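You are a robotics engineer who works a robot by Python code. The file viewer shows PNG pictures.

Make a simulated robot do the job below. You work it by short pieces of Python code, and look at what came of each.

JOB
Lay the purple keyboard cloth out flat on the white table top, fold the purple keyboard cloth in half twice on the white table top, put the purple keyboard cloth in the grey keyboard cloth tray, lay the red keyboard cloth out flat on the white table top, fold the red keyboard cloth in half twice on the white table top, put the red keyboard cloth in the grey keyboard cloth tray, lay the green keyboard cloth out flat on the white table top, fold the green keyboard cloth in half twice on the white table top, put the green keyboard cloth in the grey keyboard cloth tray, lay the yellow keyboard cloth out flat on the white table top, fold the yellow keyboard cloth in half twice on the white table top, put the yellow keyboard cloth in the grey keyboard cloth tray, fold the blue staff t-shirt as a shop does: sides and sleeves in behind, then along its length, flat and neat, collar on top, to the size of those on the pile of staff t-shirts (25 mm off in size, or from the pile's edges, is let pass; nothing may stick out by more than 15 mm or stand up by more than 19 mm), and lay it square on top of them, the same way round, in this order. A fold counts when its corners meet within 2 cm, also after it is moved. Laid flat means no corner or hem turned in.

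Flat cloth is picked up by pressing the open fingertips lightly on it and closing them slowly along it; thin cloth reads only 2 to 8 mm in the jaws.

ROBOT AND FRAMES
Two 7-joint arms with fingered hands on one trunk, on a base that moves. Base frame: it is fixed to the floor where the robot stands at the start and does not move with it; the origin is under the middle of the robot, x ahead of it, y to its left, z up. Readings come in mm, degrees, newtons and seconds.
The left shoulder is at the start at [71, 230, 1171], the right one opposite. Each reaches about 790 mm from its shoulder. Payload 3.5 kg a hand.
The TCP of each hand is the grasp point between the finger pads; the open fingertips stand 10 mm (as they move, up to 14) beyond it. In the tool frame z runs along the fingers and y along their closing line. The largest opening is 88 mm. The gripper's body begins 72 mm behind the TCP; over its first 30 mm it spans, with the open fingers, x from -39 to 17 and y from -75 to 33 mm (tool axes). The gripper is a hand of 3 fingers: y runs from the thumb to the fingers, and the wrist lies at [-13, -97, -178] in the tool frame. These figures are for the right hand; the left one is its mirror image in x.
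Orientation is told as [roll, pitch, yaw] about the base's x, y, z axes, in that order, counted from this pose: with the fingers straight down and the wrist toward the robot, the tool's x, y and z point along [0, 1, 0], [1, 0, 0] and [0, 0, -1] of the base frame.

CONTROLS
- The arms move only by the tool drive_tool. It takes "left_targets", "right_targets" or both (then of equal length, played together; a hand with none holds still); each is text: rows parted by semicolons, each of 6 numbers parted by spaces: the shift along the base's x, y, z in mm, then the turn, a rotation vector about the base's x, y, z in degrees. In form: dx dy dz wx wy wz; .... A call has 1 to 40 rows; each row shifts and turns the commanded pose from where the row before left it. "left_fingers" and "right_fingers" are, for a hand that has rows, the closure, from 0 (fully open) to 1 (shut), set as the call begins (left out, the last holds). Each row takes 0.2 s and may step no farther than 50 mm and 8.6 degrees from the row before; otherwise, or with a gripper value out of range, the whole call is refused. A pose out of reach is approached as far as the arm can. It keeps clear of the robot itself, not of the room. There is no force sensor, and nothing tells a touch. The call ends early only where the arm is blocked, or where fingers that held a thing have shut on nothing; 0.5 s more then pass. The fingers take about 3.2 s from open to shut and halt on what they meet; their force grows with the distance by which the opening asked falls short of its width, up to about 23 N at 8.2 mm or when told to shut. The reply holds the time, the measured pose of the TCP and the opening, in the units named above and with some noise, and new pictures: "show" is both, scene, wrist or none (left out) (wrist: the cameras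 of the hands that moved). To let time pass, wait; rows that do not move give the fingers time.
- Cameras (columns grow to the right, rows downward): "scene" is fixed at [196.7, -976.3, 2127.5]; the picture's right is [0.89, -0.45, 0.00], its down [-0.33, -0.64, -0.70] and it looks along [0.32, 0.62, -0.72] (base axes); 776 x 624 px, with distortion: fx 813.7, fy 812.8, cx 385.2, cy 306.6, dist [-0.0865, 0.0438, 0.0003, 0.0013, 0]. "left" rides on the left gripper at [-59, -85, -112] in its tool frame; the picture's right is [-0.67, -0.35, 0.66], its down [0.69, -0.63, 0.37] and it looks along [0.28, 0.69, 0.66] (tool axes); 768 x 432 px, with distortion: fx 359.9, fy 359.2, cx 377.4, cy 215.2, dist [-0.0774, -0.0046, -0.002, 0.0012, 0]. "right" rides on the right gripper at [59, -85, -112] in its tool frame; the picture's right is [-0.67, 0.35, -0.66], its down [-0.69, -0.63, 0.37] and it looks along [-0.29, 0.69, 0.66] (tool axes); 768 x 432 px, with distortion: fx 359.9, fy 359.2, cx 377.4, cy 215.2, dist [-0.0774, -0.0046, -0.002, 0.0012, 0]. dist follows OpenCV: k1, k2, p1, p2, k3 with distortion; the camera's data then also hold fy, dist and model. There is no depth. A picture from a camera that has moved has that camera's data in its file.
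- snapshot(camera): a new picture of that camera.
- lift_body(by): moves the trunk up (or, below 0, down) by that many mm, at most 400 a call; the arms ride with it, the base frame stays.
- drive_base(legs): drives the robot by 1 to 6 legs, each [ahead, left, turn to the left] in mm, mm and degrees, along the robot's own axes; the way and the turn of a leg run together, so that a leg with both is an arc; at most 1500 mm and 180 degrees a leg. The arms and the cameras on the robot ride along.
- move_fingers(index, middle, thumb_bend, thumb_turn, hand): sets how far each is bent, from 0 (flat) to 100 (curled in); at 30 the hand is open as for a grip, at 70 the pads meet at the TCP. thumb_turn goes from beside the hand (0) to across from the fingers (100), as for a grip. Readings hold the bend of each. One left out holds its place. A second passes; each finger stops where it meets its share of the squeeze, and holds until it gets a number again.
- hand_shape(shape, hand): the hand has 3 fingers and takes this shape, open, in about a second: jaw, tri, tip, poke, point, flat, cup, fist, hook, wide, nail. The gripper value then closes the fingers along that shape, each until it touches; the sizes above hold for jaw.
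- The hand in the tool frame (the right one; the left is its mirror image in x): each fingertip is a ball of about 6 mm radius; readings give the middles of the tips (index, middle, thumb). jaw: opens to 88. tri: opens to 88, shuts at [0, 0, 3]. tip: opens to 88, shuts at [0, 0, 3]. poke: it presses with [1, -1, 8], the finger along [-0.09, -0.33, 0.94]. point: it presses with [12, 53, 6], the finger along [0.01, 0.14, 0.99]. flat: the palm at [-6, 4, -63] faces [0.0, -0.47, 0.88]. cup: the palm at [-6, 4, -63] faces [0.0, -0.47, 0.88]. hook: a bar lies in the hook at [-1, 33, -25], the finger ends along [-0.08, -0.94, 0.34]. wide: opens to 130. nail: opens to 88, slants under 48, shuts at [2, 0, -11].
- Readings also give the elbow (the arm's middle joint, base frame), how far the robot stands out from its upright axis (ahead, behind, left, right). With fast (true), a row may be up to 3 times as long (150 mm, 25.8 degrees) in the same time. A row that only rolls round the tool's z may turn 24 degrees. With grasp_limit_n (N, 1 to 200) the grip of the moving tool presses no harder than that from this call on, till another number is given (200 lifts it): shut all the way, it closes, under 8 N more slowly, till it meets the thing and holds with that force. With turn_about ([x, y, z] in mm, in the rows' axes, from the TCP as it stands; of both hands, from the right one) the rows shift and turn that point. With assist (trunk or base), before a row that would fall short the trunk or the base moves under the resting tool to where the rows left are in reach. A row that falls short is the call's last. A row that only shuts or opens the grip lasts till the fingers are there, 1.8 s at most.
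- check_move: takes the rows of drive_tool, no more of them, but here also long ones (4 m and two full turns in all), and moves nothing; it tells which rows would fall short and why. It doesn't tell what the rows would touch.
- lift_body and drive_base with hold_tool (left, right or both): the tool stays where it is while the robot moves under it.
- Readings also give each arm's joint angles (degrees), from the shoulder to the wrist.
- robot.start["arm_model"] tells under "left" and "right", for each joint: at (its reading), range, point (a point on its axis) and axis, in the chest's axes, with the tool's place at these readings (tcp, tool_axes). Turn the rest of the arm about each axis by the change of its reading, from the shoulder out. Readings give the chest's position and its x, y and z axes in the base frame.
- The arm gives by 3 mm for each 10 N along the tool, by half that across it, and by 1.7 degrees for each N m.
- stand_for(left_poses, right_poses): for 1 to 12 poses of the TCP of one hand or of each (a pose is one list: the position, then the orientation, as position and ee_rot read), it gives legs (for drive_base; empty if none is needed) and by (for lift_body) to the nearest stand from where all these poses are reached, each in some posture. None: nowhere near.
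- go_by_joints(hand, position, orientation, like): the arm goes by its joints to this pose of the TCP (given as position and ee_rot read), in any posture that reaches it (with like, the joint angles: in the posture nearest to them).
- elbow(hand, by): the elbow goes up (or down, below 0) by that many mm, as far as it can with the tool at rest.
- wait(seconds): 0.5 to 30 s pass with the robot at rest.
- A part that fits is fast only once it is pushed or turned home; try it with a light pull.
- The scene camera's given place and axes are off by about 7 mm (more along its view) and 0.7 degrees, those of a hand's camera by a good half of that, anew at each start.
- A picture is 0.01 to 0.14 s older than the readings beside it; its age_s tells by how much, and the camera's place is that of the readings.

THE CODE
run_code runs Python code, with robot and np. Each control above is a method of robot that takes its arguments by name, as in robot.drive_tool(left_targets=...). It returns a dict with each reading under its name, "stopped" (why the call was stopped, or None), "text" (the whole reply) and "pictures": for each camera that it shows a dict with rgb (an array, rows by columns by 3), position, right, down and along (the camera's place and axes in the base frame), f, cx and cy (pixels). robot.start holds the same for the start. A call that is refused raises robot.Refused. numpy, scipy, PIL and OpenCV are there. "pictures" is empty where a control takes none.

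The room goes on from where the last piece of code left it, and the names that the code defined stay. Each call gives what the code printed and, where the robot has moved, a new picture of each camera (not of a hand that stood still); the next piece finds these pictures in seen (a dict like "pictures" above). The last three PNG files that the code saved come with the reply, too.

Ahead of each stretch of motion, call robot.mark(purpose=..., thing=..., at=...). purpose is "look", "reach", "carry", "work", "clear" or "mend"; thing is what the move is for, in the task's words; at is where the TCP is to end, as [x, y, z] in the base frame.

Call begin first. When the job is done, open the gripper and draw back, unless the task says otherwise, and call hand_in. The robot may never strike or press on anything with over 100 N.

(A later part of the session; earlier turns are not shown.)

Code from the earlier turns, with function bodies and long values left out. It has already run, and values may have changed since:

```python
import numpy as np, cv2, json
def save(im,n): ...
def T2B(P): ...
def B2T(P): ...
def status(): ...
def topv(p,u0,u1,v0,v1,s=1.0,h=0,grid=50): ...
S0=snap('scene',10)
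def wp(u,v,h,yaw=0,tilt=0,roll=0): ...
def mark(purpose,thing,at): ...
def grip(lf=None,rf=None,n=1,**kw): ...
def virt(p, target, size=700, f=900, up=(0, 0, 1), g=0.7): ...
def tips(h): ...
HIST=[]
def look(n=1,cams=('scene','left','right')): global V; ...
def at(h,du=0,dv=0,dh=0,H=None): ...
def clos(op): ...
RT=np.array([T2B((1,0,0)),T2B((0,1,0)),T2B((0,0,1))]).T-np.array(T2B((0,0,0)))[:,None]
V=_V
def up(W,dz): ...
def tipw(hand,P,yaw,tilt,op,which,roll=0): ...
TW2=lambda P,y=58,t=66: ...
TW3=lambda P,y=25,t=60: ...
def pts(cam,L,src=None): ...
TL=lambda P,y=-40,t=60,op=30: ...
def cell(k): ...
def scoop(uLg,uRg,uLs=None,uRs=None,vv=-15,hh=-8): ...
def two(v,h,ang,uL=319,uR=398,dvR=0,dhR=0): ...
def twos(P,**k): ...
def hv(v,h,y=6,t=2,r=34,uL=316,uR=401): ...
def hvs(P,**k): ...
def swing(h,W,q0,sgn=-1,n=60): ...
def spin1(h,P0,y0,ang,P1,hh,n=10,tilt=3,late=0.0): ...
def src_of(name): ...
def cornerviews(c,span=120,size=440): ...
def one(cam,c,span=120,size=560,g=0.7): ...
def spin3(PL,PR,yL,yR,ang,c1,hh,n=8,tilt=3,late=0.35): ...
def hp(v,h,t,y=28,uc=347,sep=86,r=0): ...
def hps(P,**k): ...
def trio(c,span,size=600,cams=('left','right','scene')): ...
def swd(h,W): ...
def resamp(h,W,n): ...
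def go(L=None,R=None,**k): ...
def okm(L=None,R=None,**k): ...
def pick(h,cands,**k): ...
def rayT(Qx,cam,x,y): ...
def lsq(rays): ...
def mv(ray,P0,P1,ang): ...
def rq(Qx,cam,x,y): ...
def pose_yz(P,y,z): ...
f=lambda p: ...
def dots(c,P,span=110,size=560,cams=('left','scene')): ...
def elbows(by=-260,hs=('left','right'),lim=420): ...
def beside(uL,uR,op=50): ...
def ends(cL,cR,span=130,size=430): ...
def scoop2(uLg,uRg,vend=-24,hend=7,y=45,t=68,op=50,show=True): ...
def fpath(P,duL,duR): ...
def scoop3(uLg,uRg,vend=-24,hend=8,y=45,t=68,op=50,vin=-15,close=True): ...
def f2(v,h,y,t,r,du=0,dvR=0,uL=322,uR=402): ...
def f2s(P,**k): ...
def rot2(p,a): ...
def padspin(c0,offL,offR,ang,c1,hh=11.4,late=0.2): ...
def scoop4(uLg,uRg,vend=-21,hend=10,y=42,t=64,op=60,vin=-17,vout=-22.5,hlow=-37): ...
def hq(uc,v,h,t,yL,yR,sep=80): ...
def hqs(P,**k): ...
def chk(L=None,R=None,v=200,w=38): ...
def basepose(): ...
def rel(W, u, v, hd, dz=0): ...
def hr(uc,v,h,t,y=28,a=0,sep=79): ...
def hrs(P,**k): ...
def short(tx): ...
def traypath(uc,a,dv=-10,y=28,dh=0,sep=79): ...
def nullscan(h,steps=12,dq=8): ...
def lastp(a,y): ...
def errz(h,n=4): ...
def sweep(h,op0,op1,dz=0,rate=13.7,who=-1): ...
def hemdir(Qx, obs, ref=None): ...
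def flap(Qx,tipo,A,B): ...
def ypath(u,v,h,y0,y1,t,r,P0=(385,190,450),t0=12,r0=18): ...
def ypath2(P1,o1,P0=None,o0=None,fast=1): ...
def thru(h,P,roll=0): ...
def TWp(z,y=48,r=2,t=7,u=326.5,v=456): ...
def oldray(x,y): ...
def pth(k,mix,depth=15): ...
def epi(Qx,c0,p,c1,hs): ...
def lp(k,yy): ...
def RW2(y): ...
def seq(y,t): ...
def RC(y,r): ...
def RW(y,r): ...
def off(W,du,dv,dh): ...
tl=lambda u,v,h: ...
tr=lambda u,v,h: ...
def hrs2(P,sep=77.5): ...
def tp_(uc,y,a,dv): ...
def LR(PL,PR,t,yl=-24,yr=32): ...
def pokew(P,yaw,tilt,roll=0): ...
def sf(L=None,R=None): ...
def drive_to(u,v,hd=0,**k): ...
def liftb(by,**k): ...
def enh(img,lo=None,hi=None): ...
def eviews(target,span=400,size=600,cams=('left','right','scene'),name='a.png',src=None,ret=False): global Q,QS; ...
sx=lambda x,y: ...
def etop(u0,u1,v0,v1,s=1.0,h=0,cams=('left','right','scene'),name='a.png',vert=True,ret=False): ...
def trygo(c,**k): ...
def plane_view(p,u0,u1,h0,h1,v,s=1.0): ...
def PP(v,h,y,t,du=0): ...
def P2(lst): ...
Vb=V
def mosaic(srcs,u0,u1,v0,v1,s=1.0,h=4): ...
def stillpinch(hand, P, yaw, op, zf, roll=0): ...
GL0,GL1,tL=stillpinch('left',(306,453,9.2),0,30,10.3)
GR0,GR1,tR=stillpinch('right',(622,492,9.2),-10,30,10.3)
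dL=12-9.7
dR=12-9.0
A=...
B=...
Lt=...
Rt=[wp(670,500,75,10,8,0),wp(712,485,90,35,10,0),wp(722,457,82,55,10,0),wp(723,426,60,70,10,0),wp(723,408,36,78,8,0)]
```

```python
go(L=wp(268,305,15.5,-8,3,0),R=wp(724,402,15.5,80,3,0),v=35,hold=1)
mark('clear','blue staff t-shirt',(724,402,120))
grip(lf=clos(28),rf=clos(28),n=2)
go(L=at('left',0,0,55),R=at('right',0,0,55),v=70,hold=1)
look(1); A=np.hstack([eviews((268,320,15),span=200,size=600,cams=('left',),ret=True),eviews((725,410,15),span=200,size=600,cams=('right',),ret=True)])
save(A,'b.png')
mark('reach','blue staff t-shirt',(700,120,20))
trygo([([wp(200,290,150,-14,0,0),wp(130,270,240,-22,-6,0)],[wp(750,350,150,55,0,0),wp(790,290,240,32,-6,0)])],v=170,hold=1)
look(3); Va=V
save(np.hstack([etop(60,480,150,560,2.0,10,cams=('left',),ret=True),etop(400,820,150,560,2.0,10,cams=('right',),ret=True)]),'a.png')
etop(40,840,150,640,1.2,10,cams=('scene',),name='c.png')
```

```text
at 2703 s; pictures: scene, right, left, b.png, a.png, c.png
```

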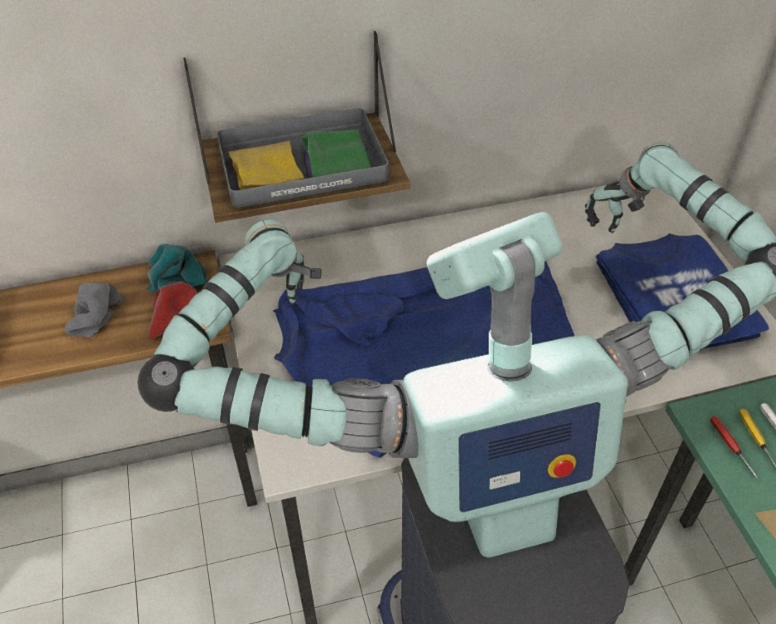

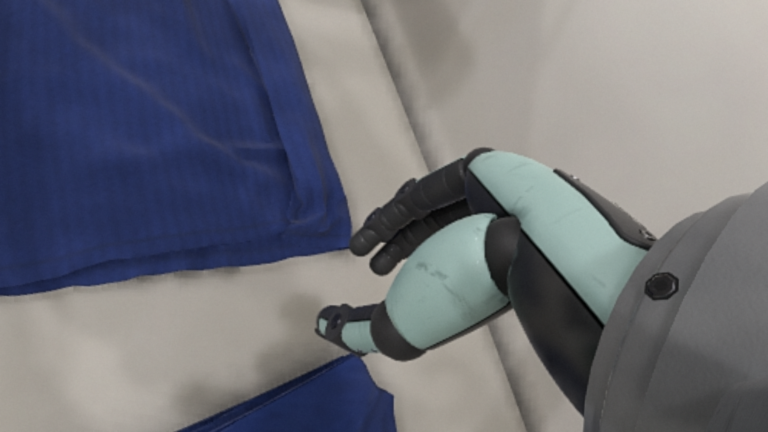

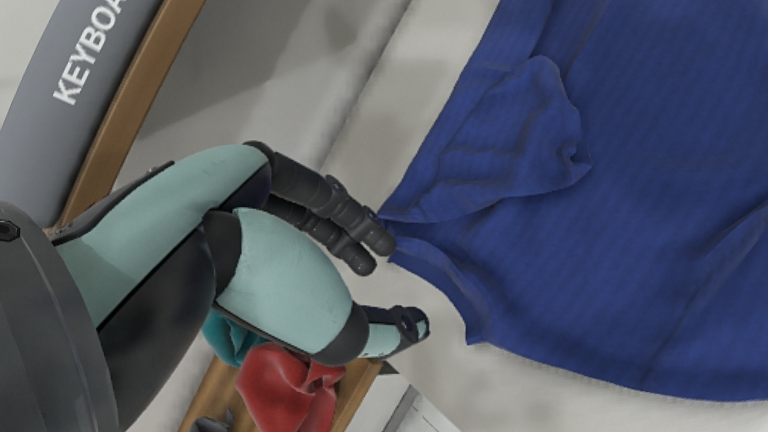

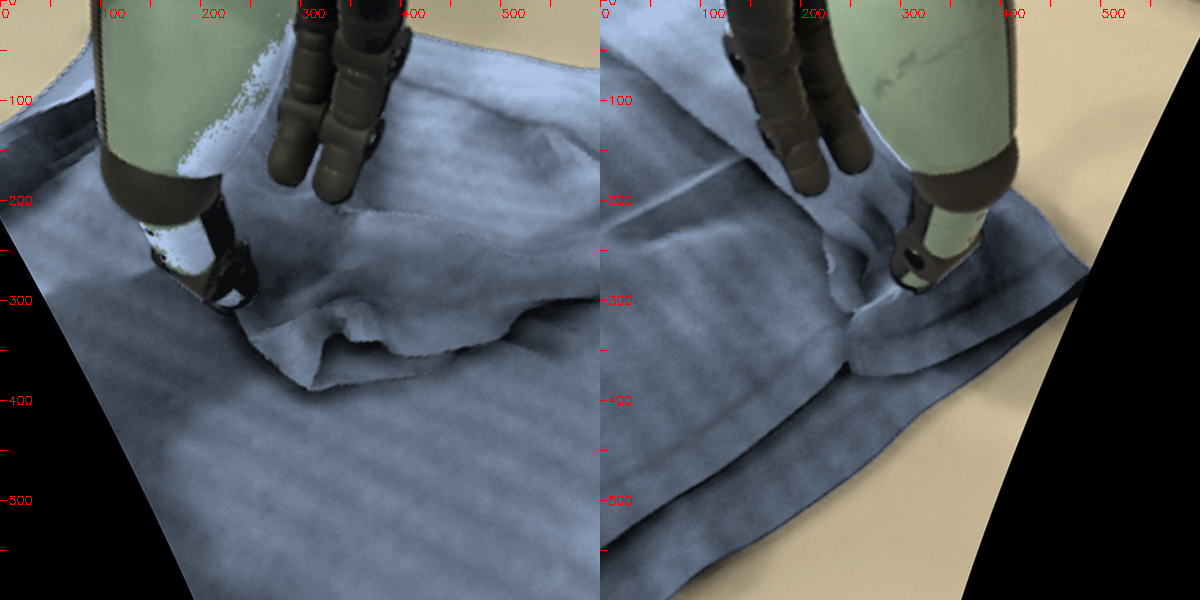

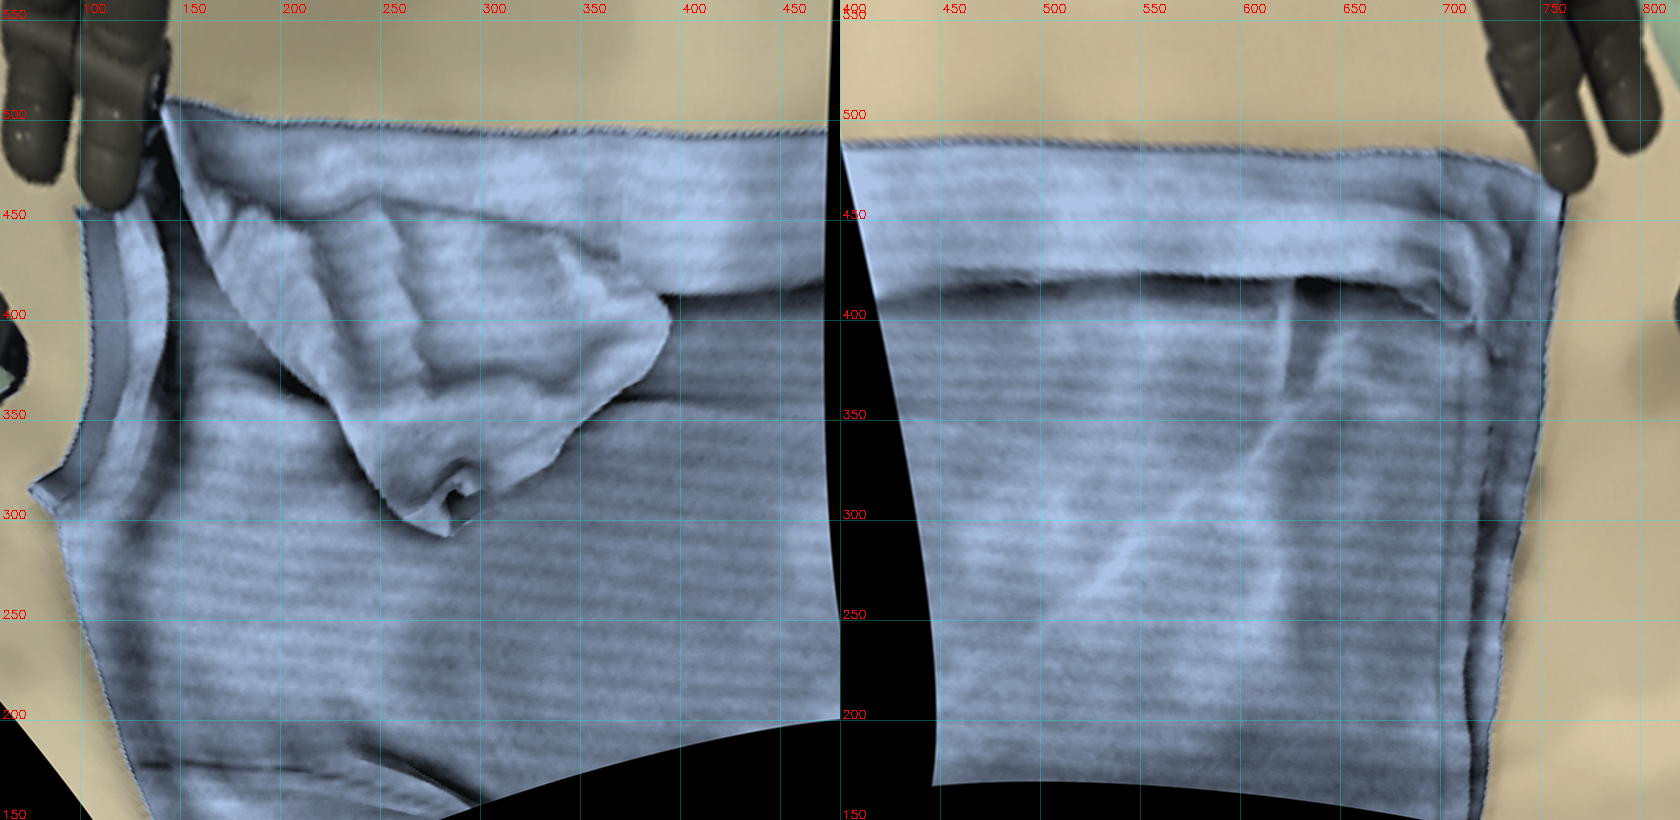

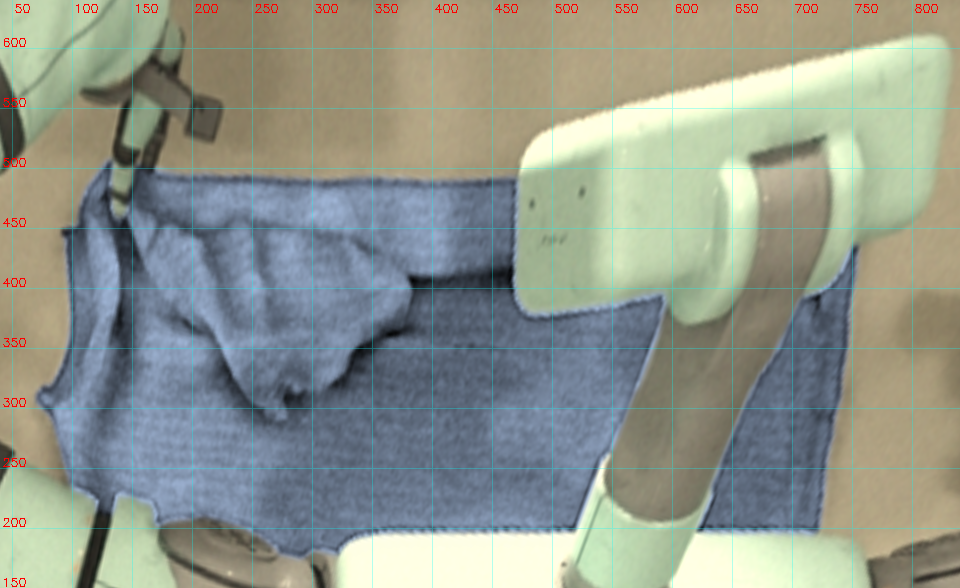

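```python
idx=[i for i,H_ in enumerate(HIST) if 'left' in H_ and 'right' in H_ and 'scene' in H_]
def campos(H_,c): return B2T(H_[c]['position']).round()
cand=[(i,campos(HIST[i],'left'),campos(HIST[i],'right')) for i in idx[-32:]]
for c_ in cand: print(c_)
iL=[i for i,l,r in cand if abs(l[0]-340)<40 and abs(l[2]-470)<40][-1]
iR=[i for i,l,r in cand if abs(r[0]-880)<40 and abs(r[2]-470)<40]
print(iL,iR)
iS=[i for i,l,r in cand if abs(l[2]-60)<60][-1] if [i for i,l,r in cand if abs(l[2]-60)<60] else idx[-1]
ims=[]
for p in (HIST[iL]['left'],Vb['right'],S0['scene'] if 'scene' in S0 else S0):
    q=dict(p); q['rgb']=enh(p['rgb']); ims.append(topv(q,820,1190,50,470,1.6,40))
save(np.hstack(ims),'a.png')
```

```text
(639, array([469., 255., 239.]), array([664., 228., 307.]))
(640, array([530., 147., 538.]), array([881.,  89., 399.]))
(641, array([542., 117., 848.]), array([881.,  88., 585.]))
(642, array([383., 211., 879.]), array([874., 108., 648.]))
(643, array([162., 104., 843.]), array([881., 215., 666.]))
(644, array([327., 116., 628.]), array([882., 216., 480.]))
(653, array([397., 188., 889.]), array([988., 116., 578.]))
(654, array([340., 198., 477.]), array([1048.,   98.,  450.]))
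(655, array([338., 199., 476.]), array([840.,  99., 449.]))
(656, array([-14., 155.,  86.]), array([674., 131., 402.]))
(657, array([-28., 135., 204.]), array([673., 131., 402.]))
(658, array([295., 161., 326.]), array([788., 140., 286.]))
(659, array([251., 188., 231.]), array([579., 129., 231.]))
(660, array([288., 127.,  97.]), array([552.,  69.,  92.]))
(661, array([280., 144., 167.]), array([552.,  95., 172.]))
(662, array([291., 162., 129.]), array([552.,  95., 172.]))
(663, array([290., 145., 127.]), array([552.,  95., 172.]))
(664, array([278., 140., 178.]), array([552.,  95., 172.]))
(665, array([159., 116., 751.]), array([651., 121., 752.]))
(666, array([ 153., -122.,  745.]), array([ 655., -119.,  747.]))
(667, array([166.,  98., 361.]), array([643., 103., 363.]))
(668, array([167.,  99., 361.]), array([643., 102., 364.]))
(669, array([200., 427.,  80.]), array([611., 430.,  83.]))
(670, array([199., 423., 168.]), array([615., 426., 170.]))
(671, array([250., 268., 304.]), array([712., 278., 305.]))
(672, array([195., 113., 409.]), array([699., 114., 408.]))
(673, array([367., 379., 131.]), array([554., 431., 132.]))
(674, array([367., 363., 123.]), array([551., 416., 125.]))
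(675, array([366., 359., 153.]), array([568., 413., 153.]))
(676, array([315., 201., 146.]), array([809., 330., 137.]))
(677, array([316., 203., 180.]), array([804., 328., 180.]))
(678, array([159., 177., 362.]), array([780., 197., 362.]))
655 [644]
at 2703 s; pictures: a.png
```

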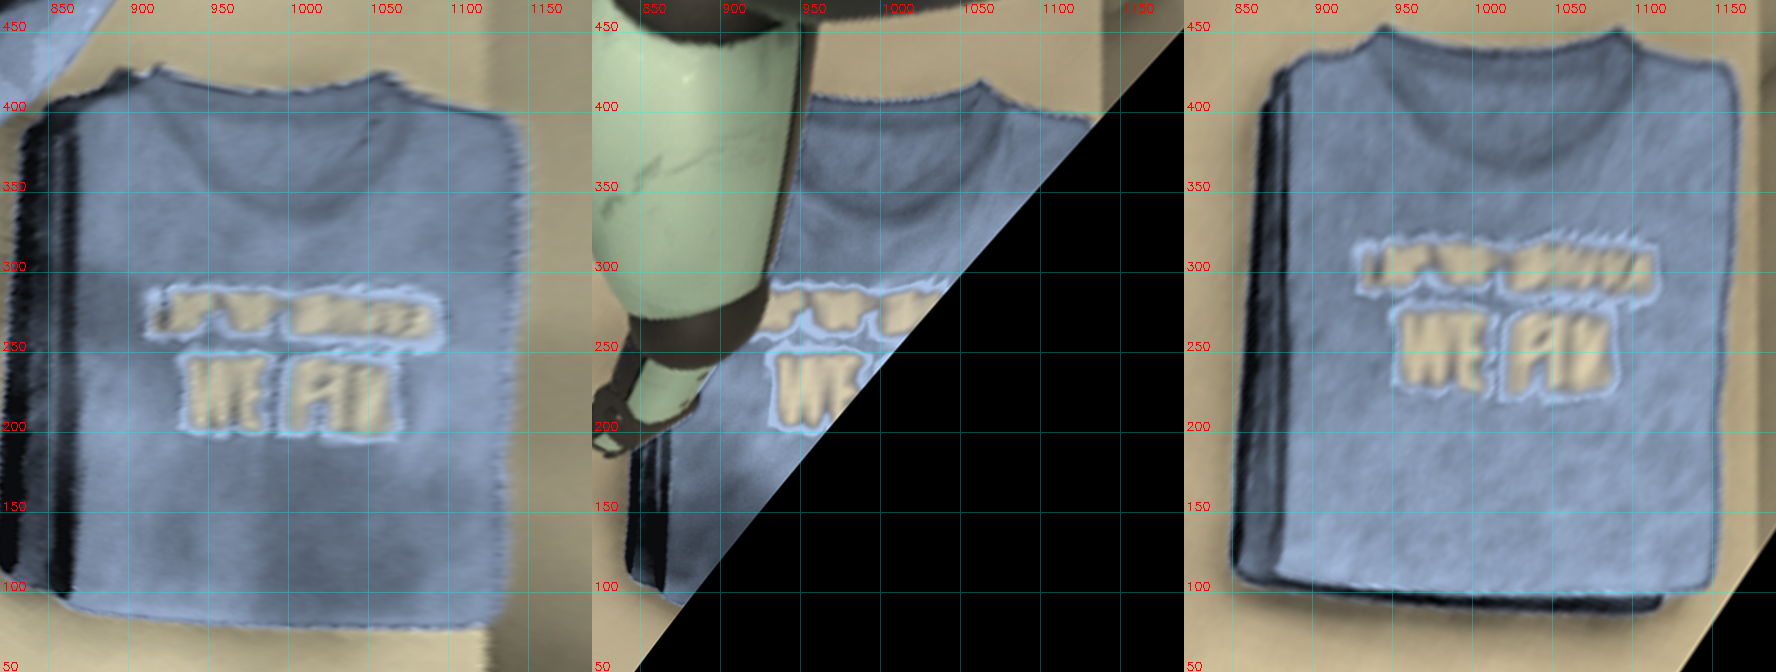

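```python
mark('work','blue staff t-shirt',(330,462,15.5))
def HP(PL,PR,yl=-18,yr=22,t=3): return wp(*PL,yl,t,0),wp(*PR,yr,t,0)
def HPs(lst,**k):
    a=[HP(l,r,**k) for l,r in lst]; return [x[0] for x in a],[x[1] for x in a]
L_,R_=HPs([((170,360,140),(520,360,160)),((205,430,60),(345,432,60)),((205,436,17),(345,438,17))])
trygo([(L_,R_)],lf=clos(14),rf=clos(14),v=[190,190,60],hold=1)
print(tips('left')[:,2],tips('right')[:,2])
L_,R_=HPs([((205,440,15.5),(345,442,15.5)),((206,460,15.5),(346,459,15.5))])
go(L=L_,R=R_,v=25,hold=1)
print(tips('left')[:,2],tips('right')[:,2])
L_,R_=HPs([((206,460,50),(346,459,50)),((300,440,90),(500,440,90))])
go(L=L_,R=R_,v=[80,150],lf=clos(8),rf=clos(8),hold=1)
look(3); status()
save(np.hstack([etop(240,560,340,560,2.6,10,cams=('left',),ret=True),etop(240,560,340,560,2.6,10,cams=('right',),ret=True)]),'a.png')
etop(40,540,250,560,2.0,10,cams=('scene',),name='c.png')
```

```text
[13.9 13.6 13.2] [13.5 13.  13.5]
[12.8 12.5 12.1] [12.6 12.1 11.6]
!! stopped in row 6 (left hand): the held thing left the tool; the commanded pose is now the measured one ["left joints allow a turn about the tool's z of: [90.0, -90.0]", "right joints allow a turn about the tool's z of: [80.0, -70.0]", 'stopped in row 6 (left hand): the held thing left the tool; the commanded pose is now the measured one']
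Traceback (most recent call last):
  File "code793", line 12, in <module>
    go(L=L_,R=R_,v=[80,150],lf=clos(8),rf=clos(8),hold=1)
    ~~^^^^^^^^^^^^^^^^^^^^^^^^^^^^^^^^^^^^^^^^^^^^^^^^^^^
  File "code559", line 15, in go
    return go_old(L=L,R=R,**k)
  File "code37", line 12, in go
    return play(rows,lf,rf,False,**kw)
  File "code7", line 48, in play
    print('!!',r['stopped'],[l for l in r['text'].split('\n') if not any(l.startswith(k) for k in('left_','right_','chest','time','robot x','stands','trunk'))]); sync(hs); raise RuntimeError('move fell short')
                                                                                                                                                                            ^^^^^^^^^^^^^^^^^^^^^^^^^^^^^^^^^^^^^
RuntimeError: move fell short
at 2711 s; pictures: scene, right, left
```

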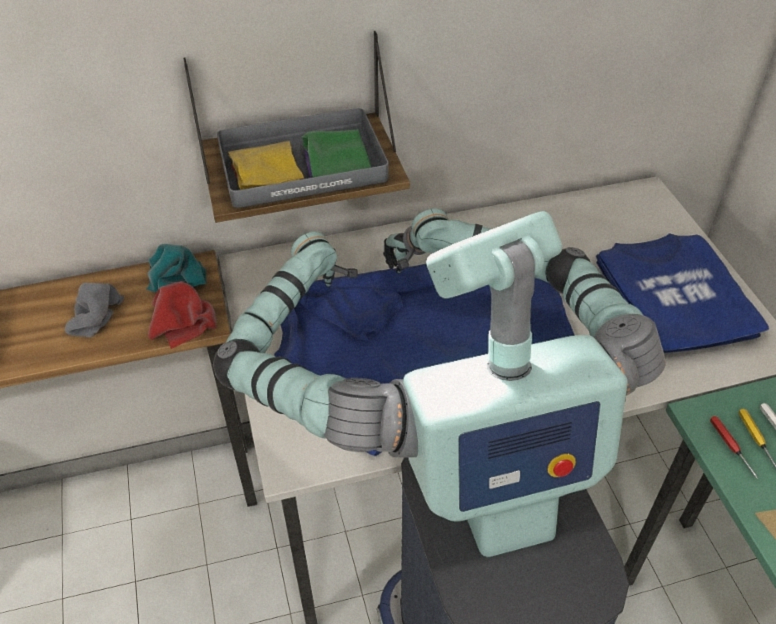

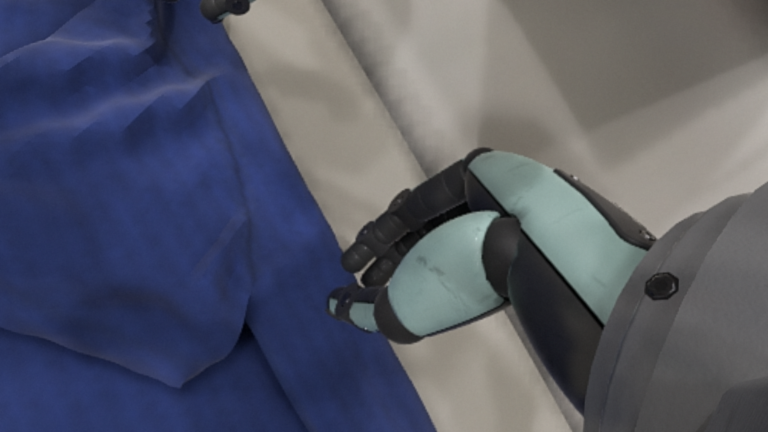

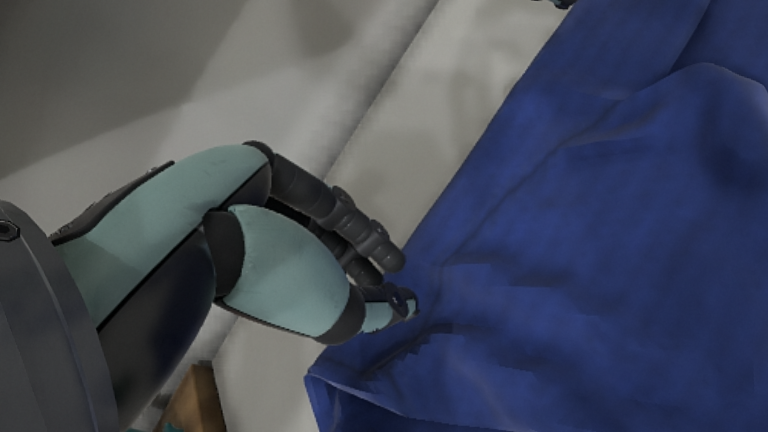

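```python
L_,R_=HPs([((340,440,100),(500,440,100))])
go(L=L_,R=R_,v=150,hold=1)
look(3); status()
save(np.hstack([etop(240,600,340,560,2.4,10,cams=('left',),ret=True),etop(240,600,340,560,2.4,10,cams=('right',),ret=True)]),'a.png')
etop(40,540,250,560,2.0,10,cams=('scene',),name='c.png')
```

```text
left T [339.  439.9  99.5] ytr [-17.9   3.   -0.2] open 7.5 err [-1.  -0.1 -0.5] elbow [ 63.2 176.7 219. ] q [ 74.  39. -49.  92.  70. -87.  69.]
right T [498.4 439.7 100.1] ytr [22.   3.   0.1] open 7.8 err [-1.6 -0.3  0.1] elbow [772.5 165.5 233. ] q [ 75.  45. -51.  93.  74. -80.  61.]
t 2713.6 base [ 400.3 -188.5] -0.3 chest [ 402.8 -149.7  305.7] bow 12.8 [-167.0, 288.0] stopped None
at 2714 s; pictures: scene, right, left, a.png, c.png
```

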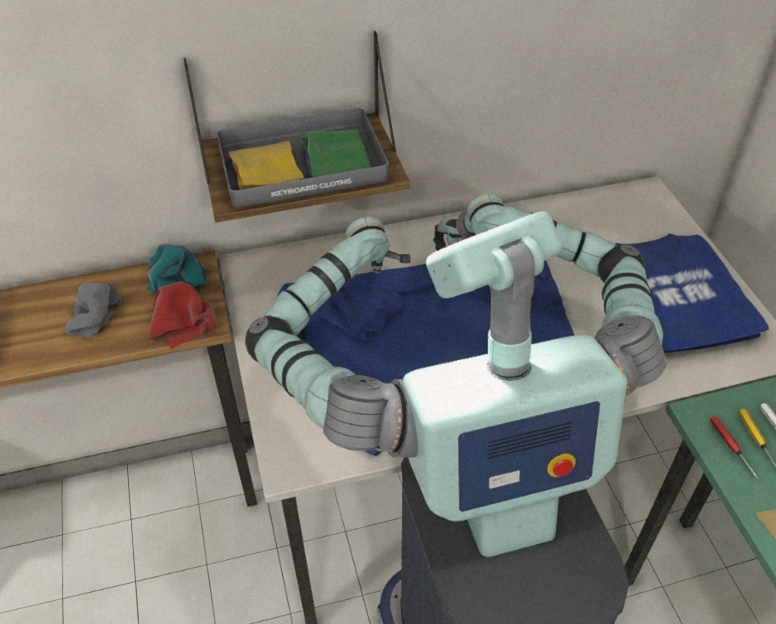

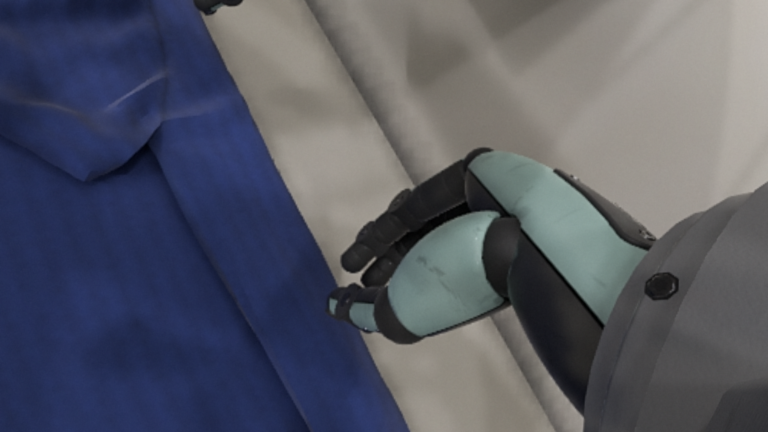

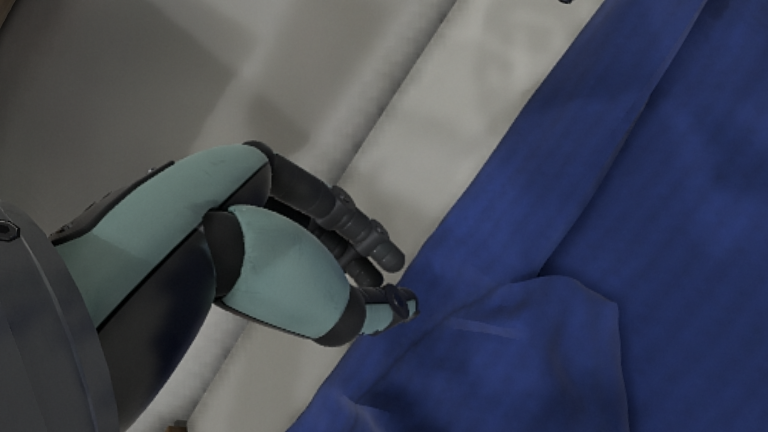

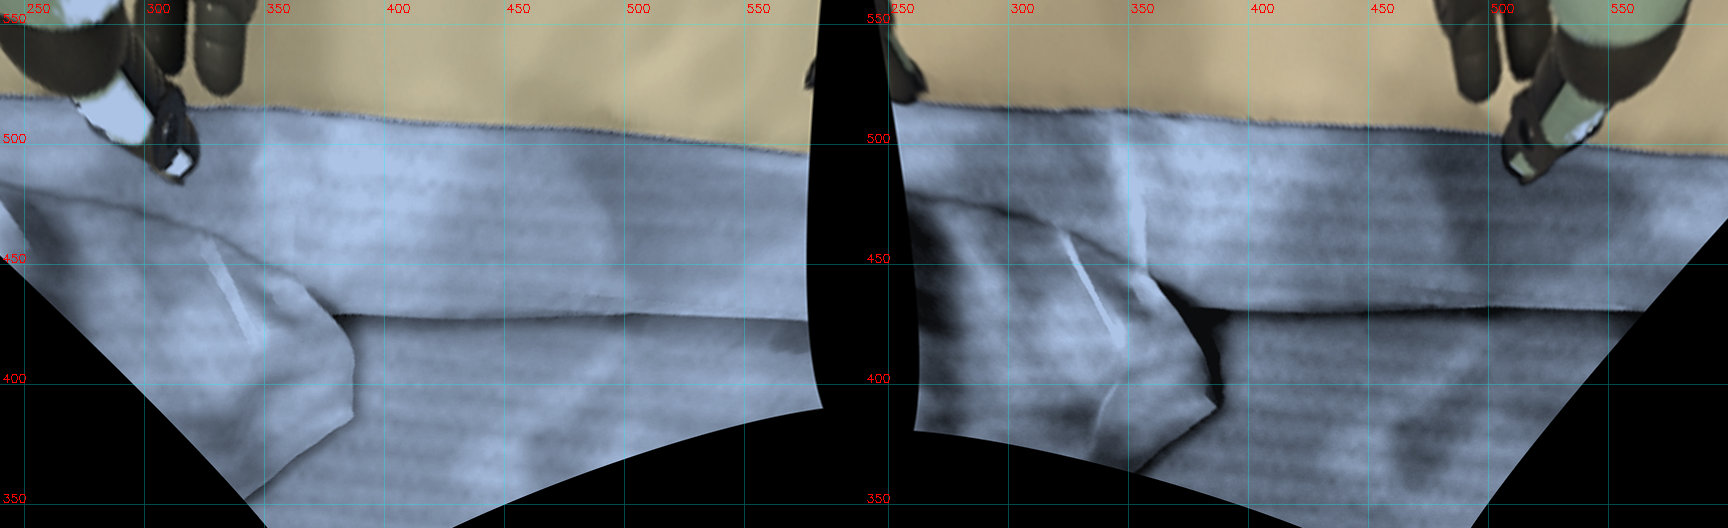

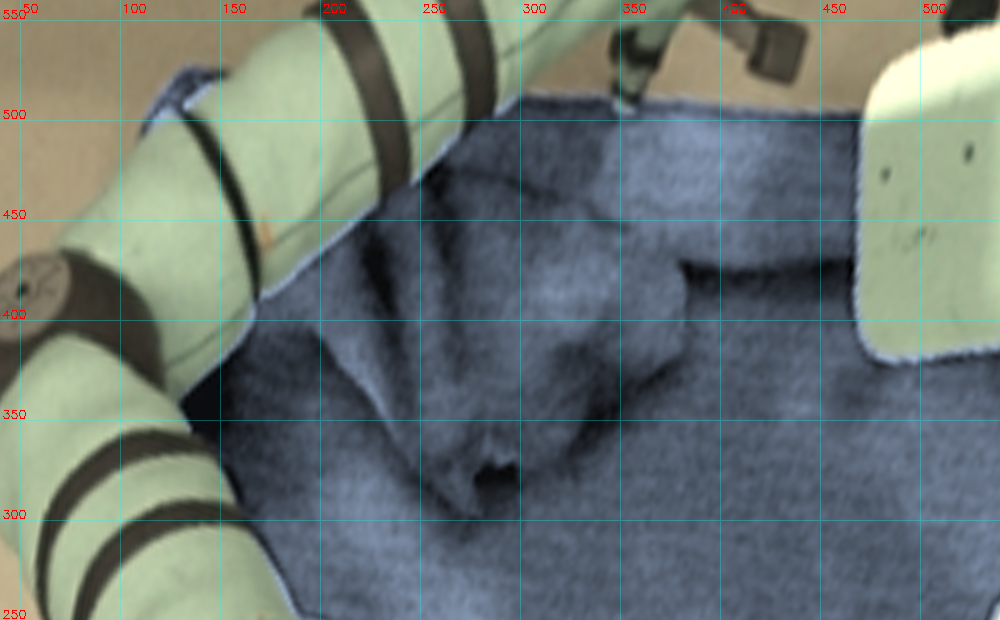

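```python
mark('work','blue staff t-shirt',(745,460,15))
hh=15.2
L_,R_=HPs([((372,490,45),(478,484,45)),((372,494,hh+1),(478,487,hh+1))])
trygo([(L_,R_)],v=[120,50],hold=1)
L_,R_=HPs([((360,495,hh),(490,486,hh)),((270,500,hh),(590,476,hh)),((180,505,hh),(690,469,hh)),((132,509,hh),(742,461,hh))])
trygo([(L_,R_)],v=60,hold=1)
print(tips('left')[:,2],tips('right')[:,2],errz('left'),errz('right'))
L_,R_=HPs([((130,509,55),(744,461,55))])
go(L=L_,R=R_,v=80)
mark('reach','blue staff t-shirt',(700,120,20))
trygo([([wp(110,410,130,-22,0,0),wp(60,300,230,-32,-4,0)],[wp(770,390,150,30,0,0),wp(810,300,230,38,-4,0)])],lf=clos(34),rf=clos(34),v=170,hold=1)
look(3); Va=V
save(np.hstack([etop(40,480,170,570,1.9,8,cams=('left',),ret=True),etop(380,820,170,570,1.9,8,cams=('right',),ret=True)]),'a.png')
etop(40,840,150,640,1.2,8,cams=('scene',),name='c.png')
```

```text
[13.4 13.3 11.3] [12.7 12.3 12.9] [-1.1 -0.1  0.2] [-1.6 -0.3  0.1]
at 2726 s; pictures: scene, right, left, a.png, c.png
```

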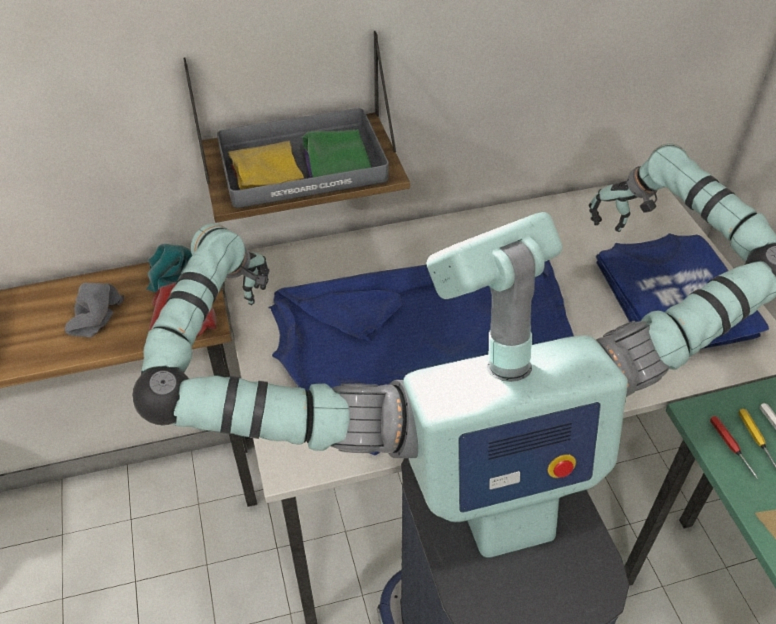

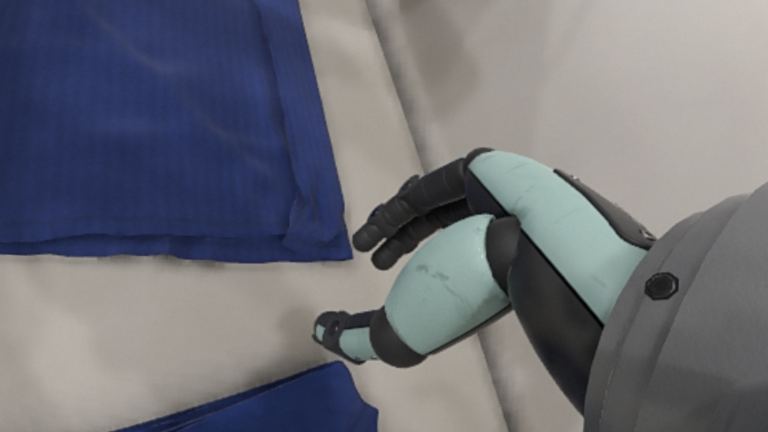

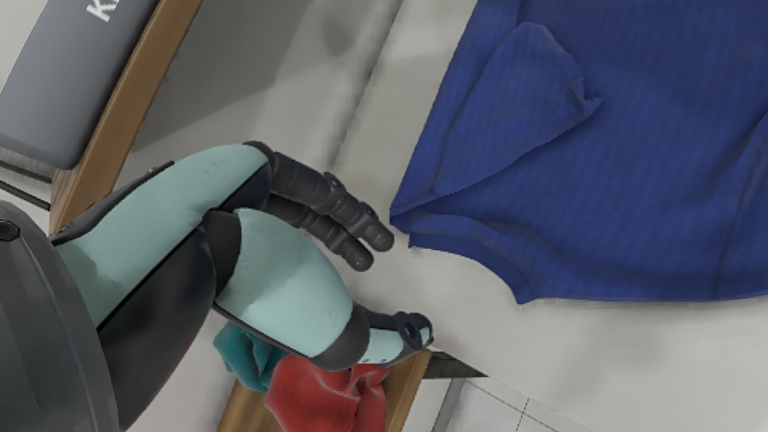

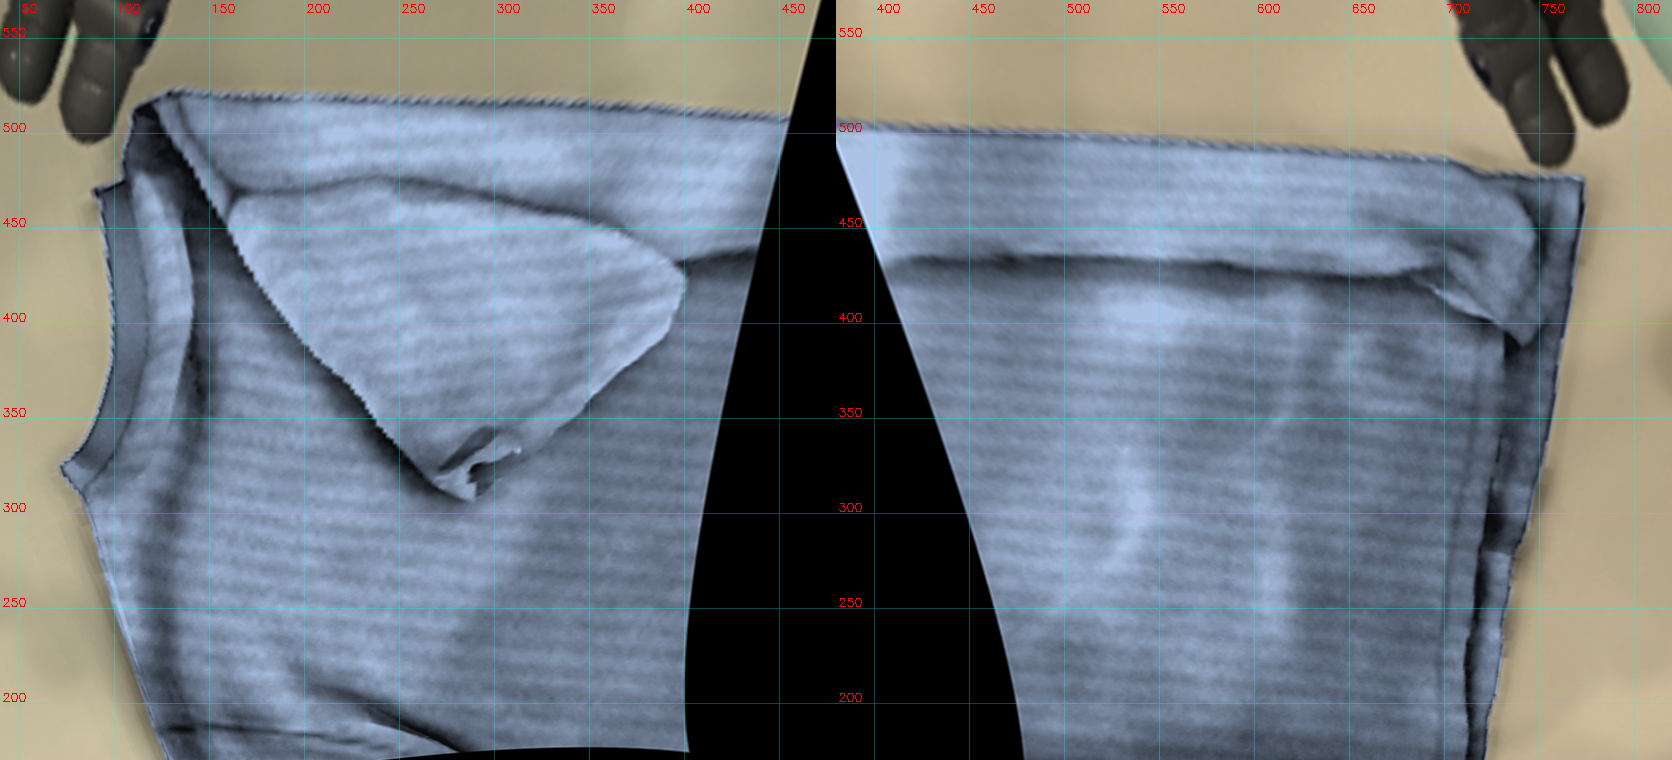

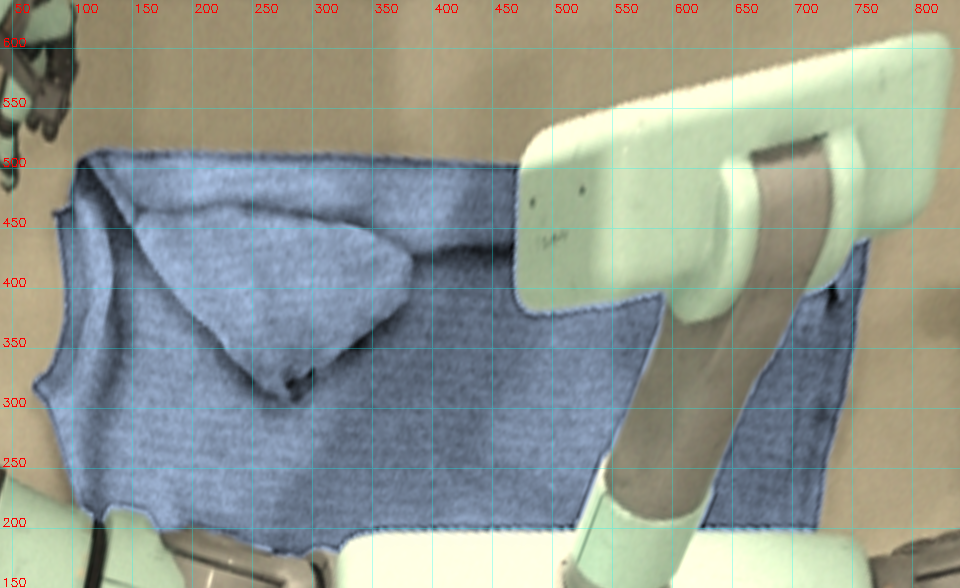

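```python
mark('reach','blue staff t-shirt',(692,115,12))
go(L=wp(150,290,190,-22,0,0),R=wp(760,300,190,26,0,0),v=170)
liftb(100)
drive_to(455,-350,0)
trygo([([wp(190,25,115,-14,2,0)],[wp(730,115,115,14,2,0)])],lf=clos(30),rf=clos(30),v=170,hold=1)
status(); look(3); Va=V
save(np.hstack([etop(130,390,-30,230,3.2,5,cams=('left',),ret=True),etop(530,790,40,300,3.2,5,cams=('right',),ret=True)]),'a.png')
etop(40,840,-30,560,1.3,8,cams=('scene',),name='c.png')
```

```text
left T [189.7  26.1 113.5] ytr [-13.9   1.8  -0.2] open 31.5 err [-0.3  1.1 -1.5] elbow [ -72.5 -229.8  375. ] q [ 27.  84. -48. 136.  48. -60.  80.]
right T [728.6 116.6 114.3] ytr [14.2  1.8  0.2] open 31.5 err [-1.4  1.6 -0.7] elbow [ 962.6 -187.1  330. ] q [ 35.  72. -44. 118.  61. -63.  62.]
t 2732.7 base [ 457.4 -352.7] -0.1 chest [ 457.2 -354.1  412.3] bow 5.5 [-268.0, 186.0] stopped None
at 2733 s; pictures: scene, right, left, a.png, c.png
```

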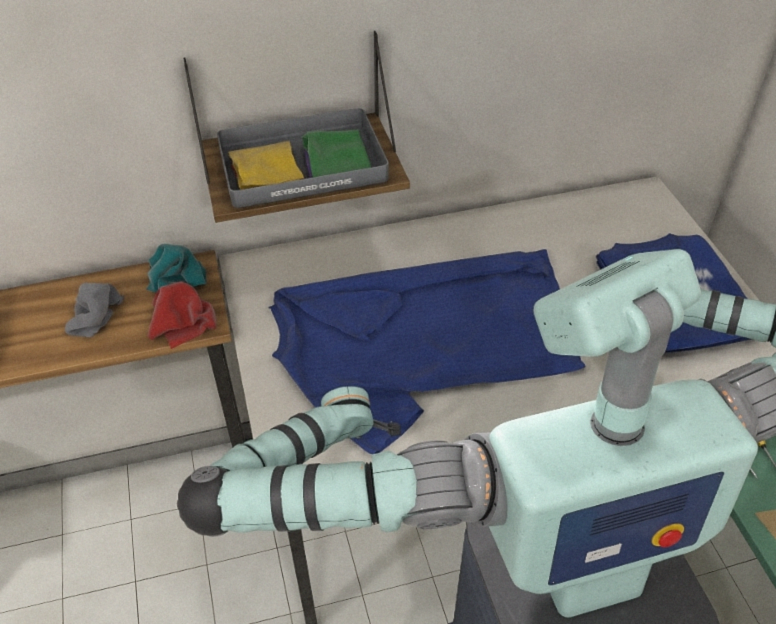

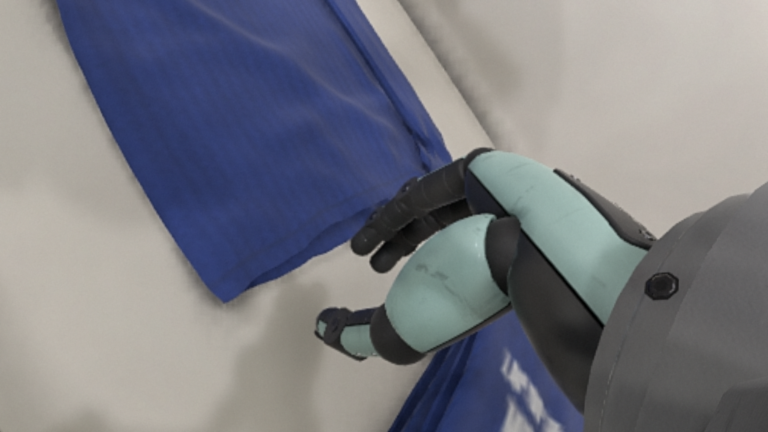

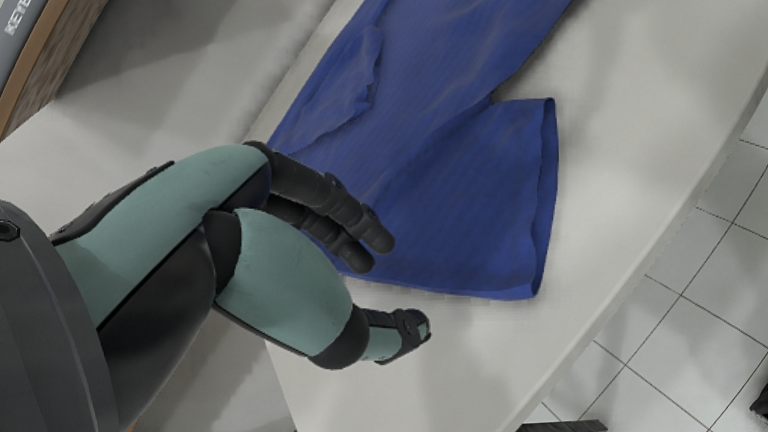

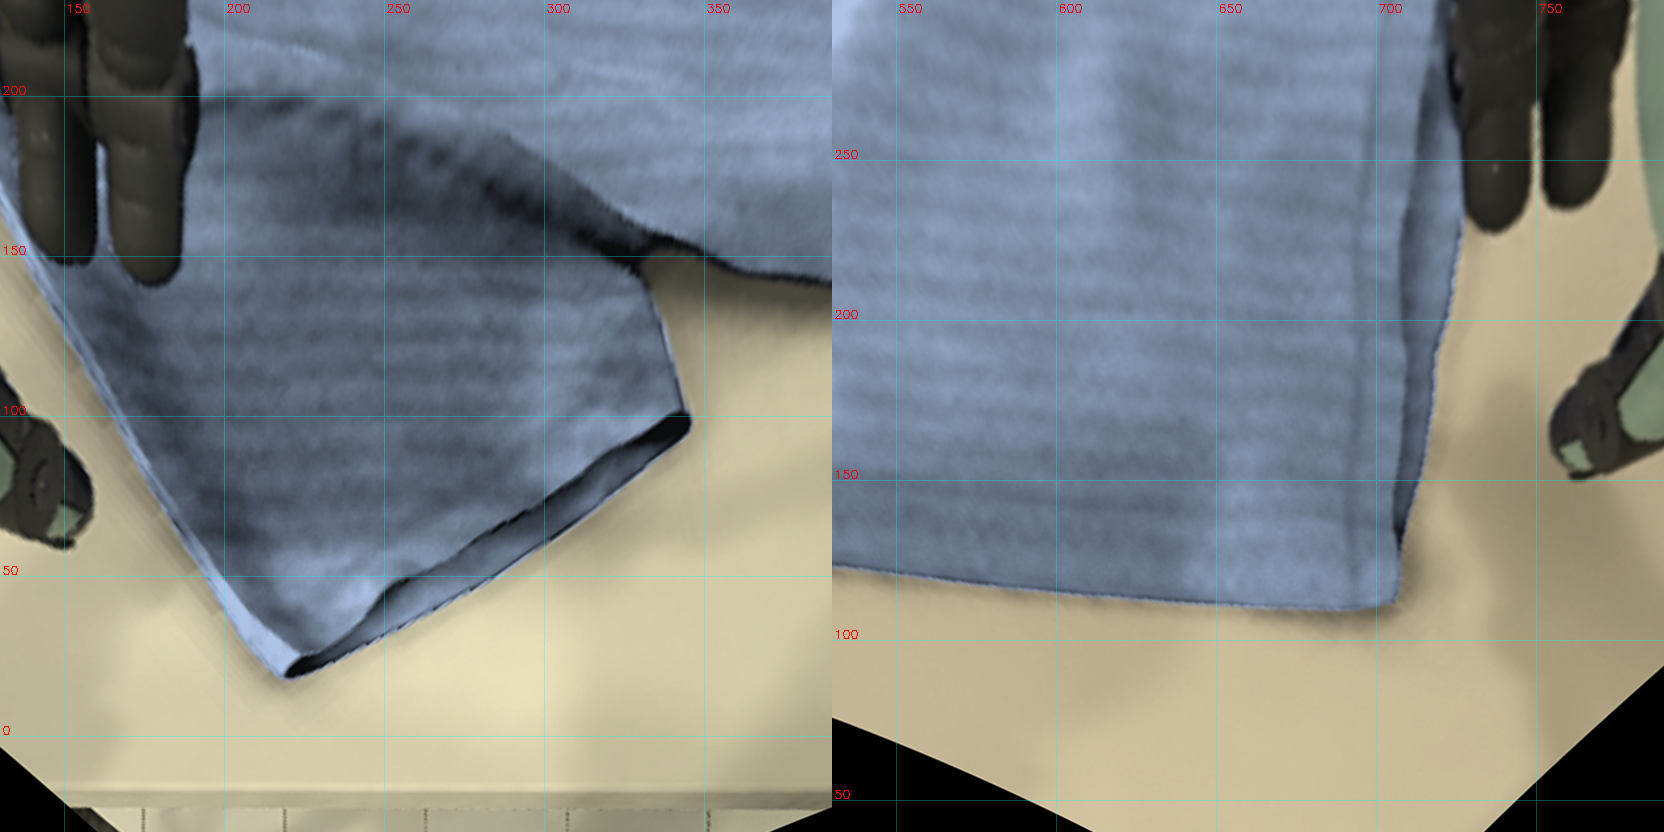

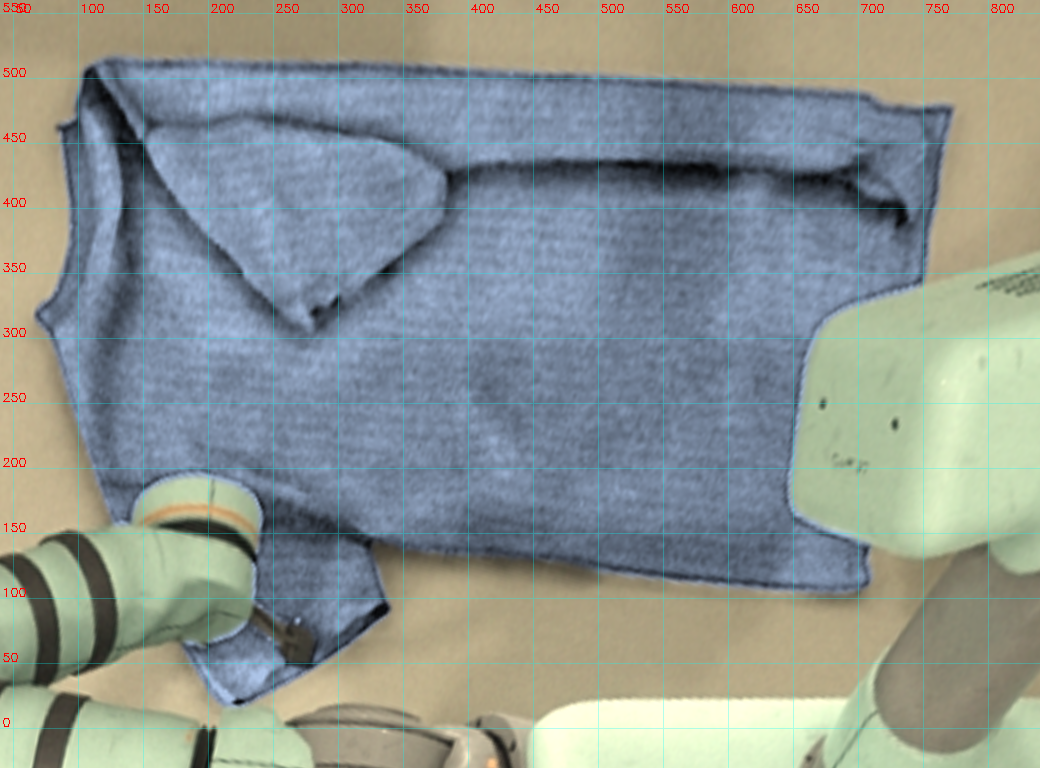

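```python
GL0,GL1,tL=stillpinch('left',(220,14,6.8),-6,34,8.4)
GR0,GR1,tR=stillpinch('right',(686,102,6.6),0,34,8.4)
trygo([([up(GL0,40),up(GL0,14),GL0],[up(GR0,40),up(GR0,14),GR0])],lf=clos(34),rf=clos(34),v=[130,70,25],hold=1)
print(tips('left'),tips('right'),errz('left'),errz('right'))
go(L=GL1,R=GR1,lf=1.0,rf=1.0,v=13,ease=False,hold=3)
look(2); A=np.hstack([eviews((222,30,8),span=150,size=600,cams=('left',),ret=True),eviews((686,115,8),span=150,size=600,cams=('right',),ret=True)])
mark('work','blue staff t-shirt',(715,-50,30))
go(L=wp(219,5,36,-8,15,0),R=wp(692,92,34,4,15,0),v=50,hold=1)
look(2); B=np.hstack([eviews((225,25,25),span=200,size=600,cams=('left',),ret=True),eviews((686,105,25),span=200,size=600,cams=('right',),ret=True)])
save(np.vstack([A,B]),'a.png')
```

```text
[[229.5  61.2   9.6]
 [215.6  63.    9.8]
 [219.5  14.6   7.2]] [[679.6 149.9  11.2]
 [693.2 149.9   9.9]
 [684.9 102.9   7.9]] [-0.4  1.1  1.1] [-1.2  1.2  1.8]
at 2740 s; pictures: scene, right, left, a.png
```

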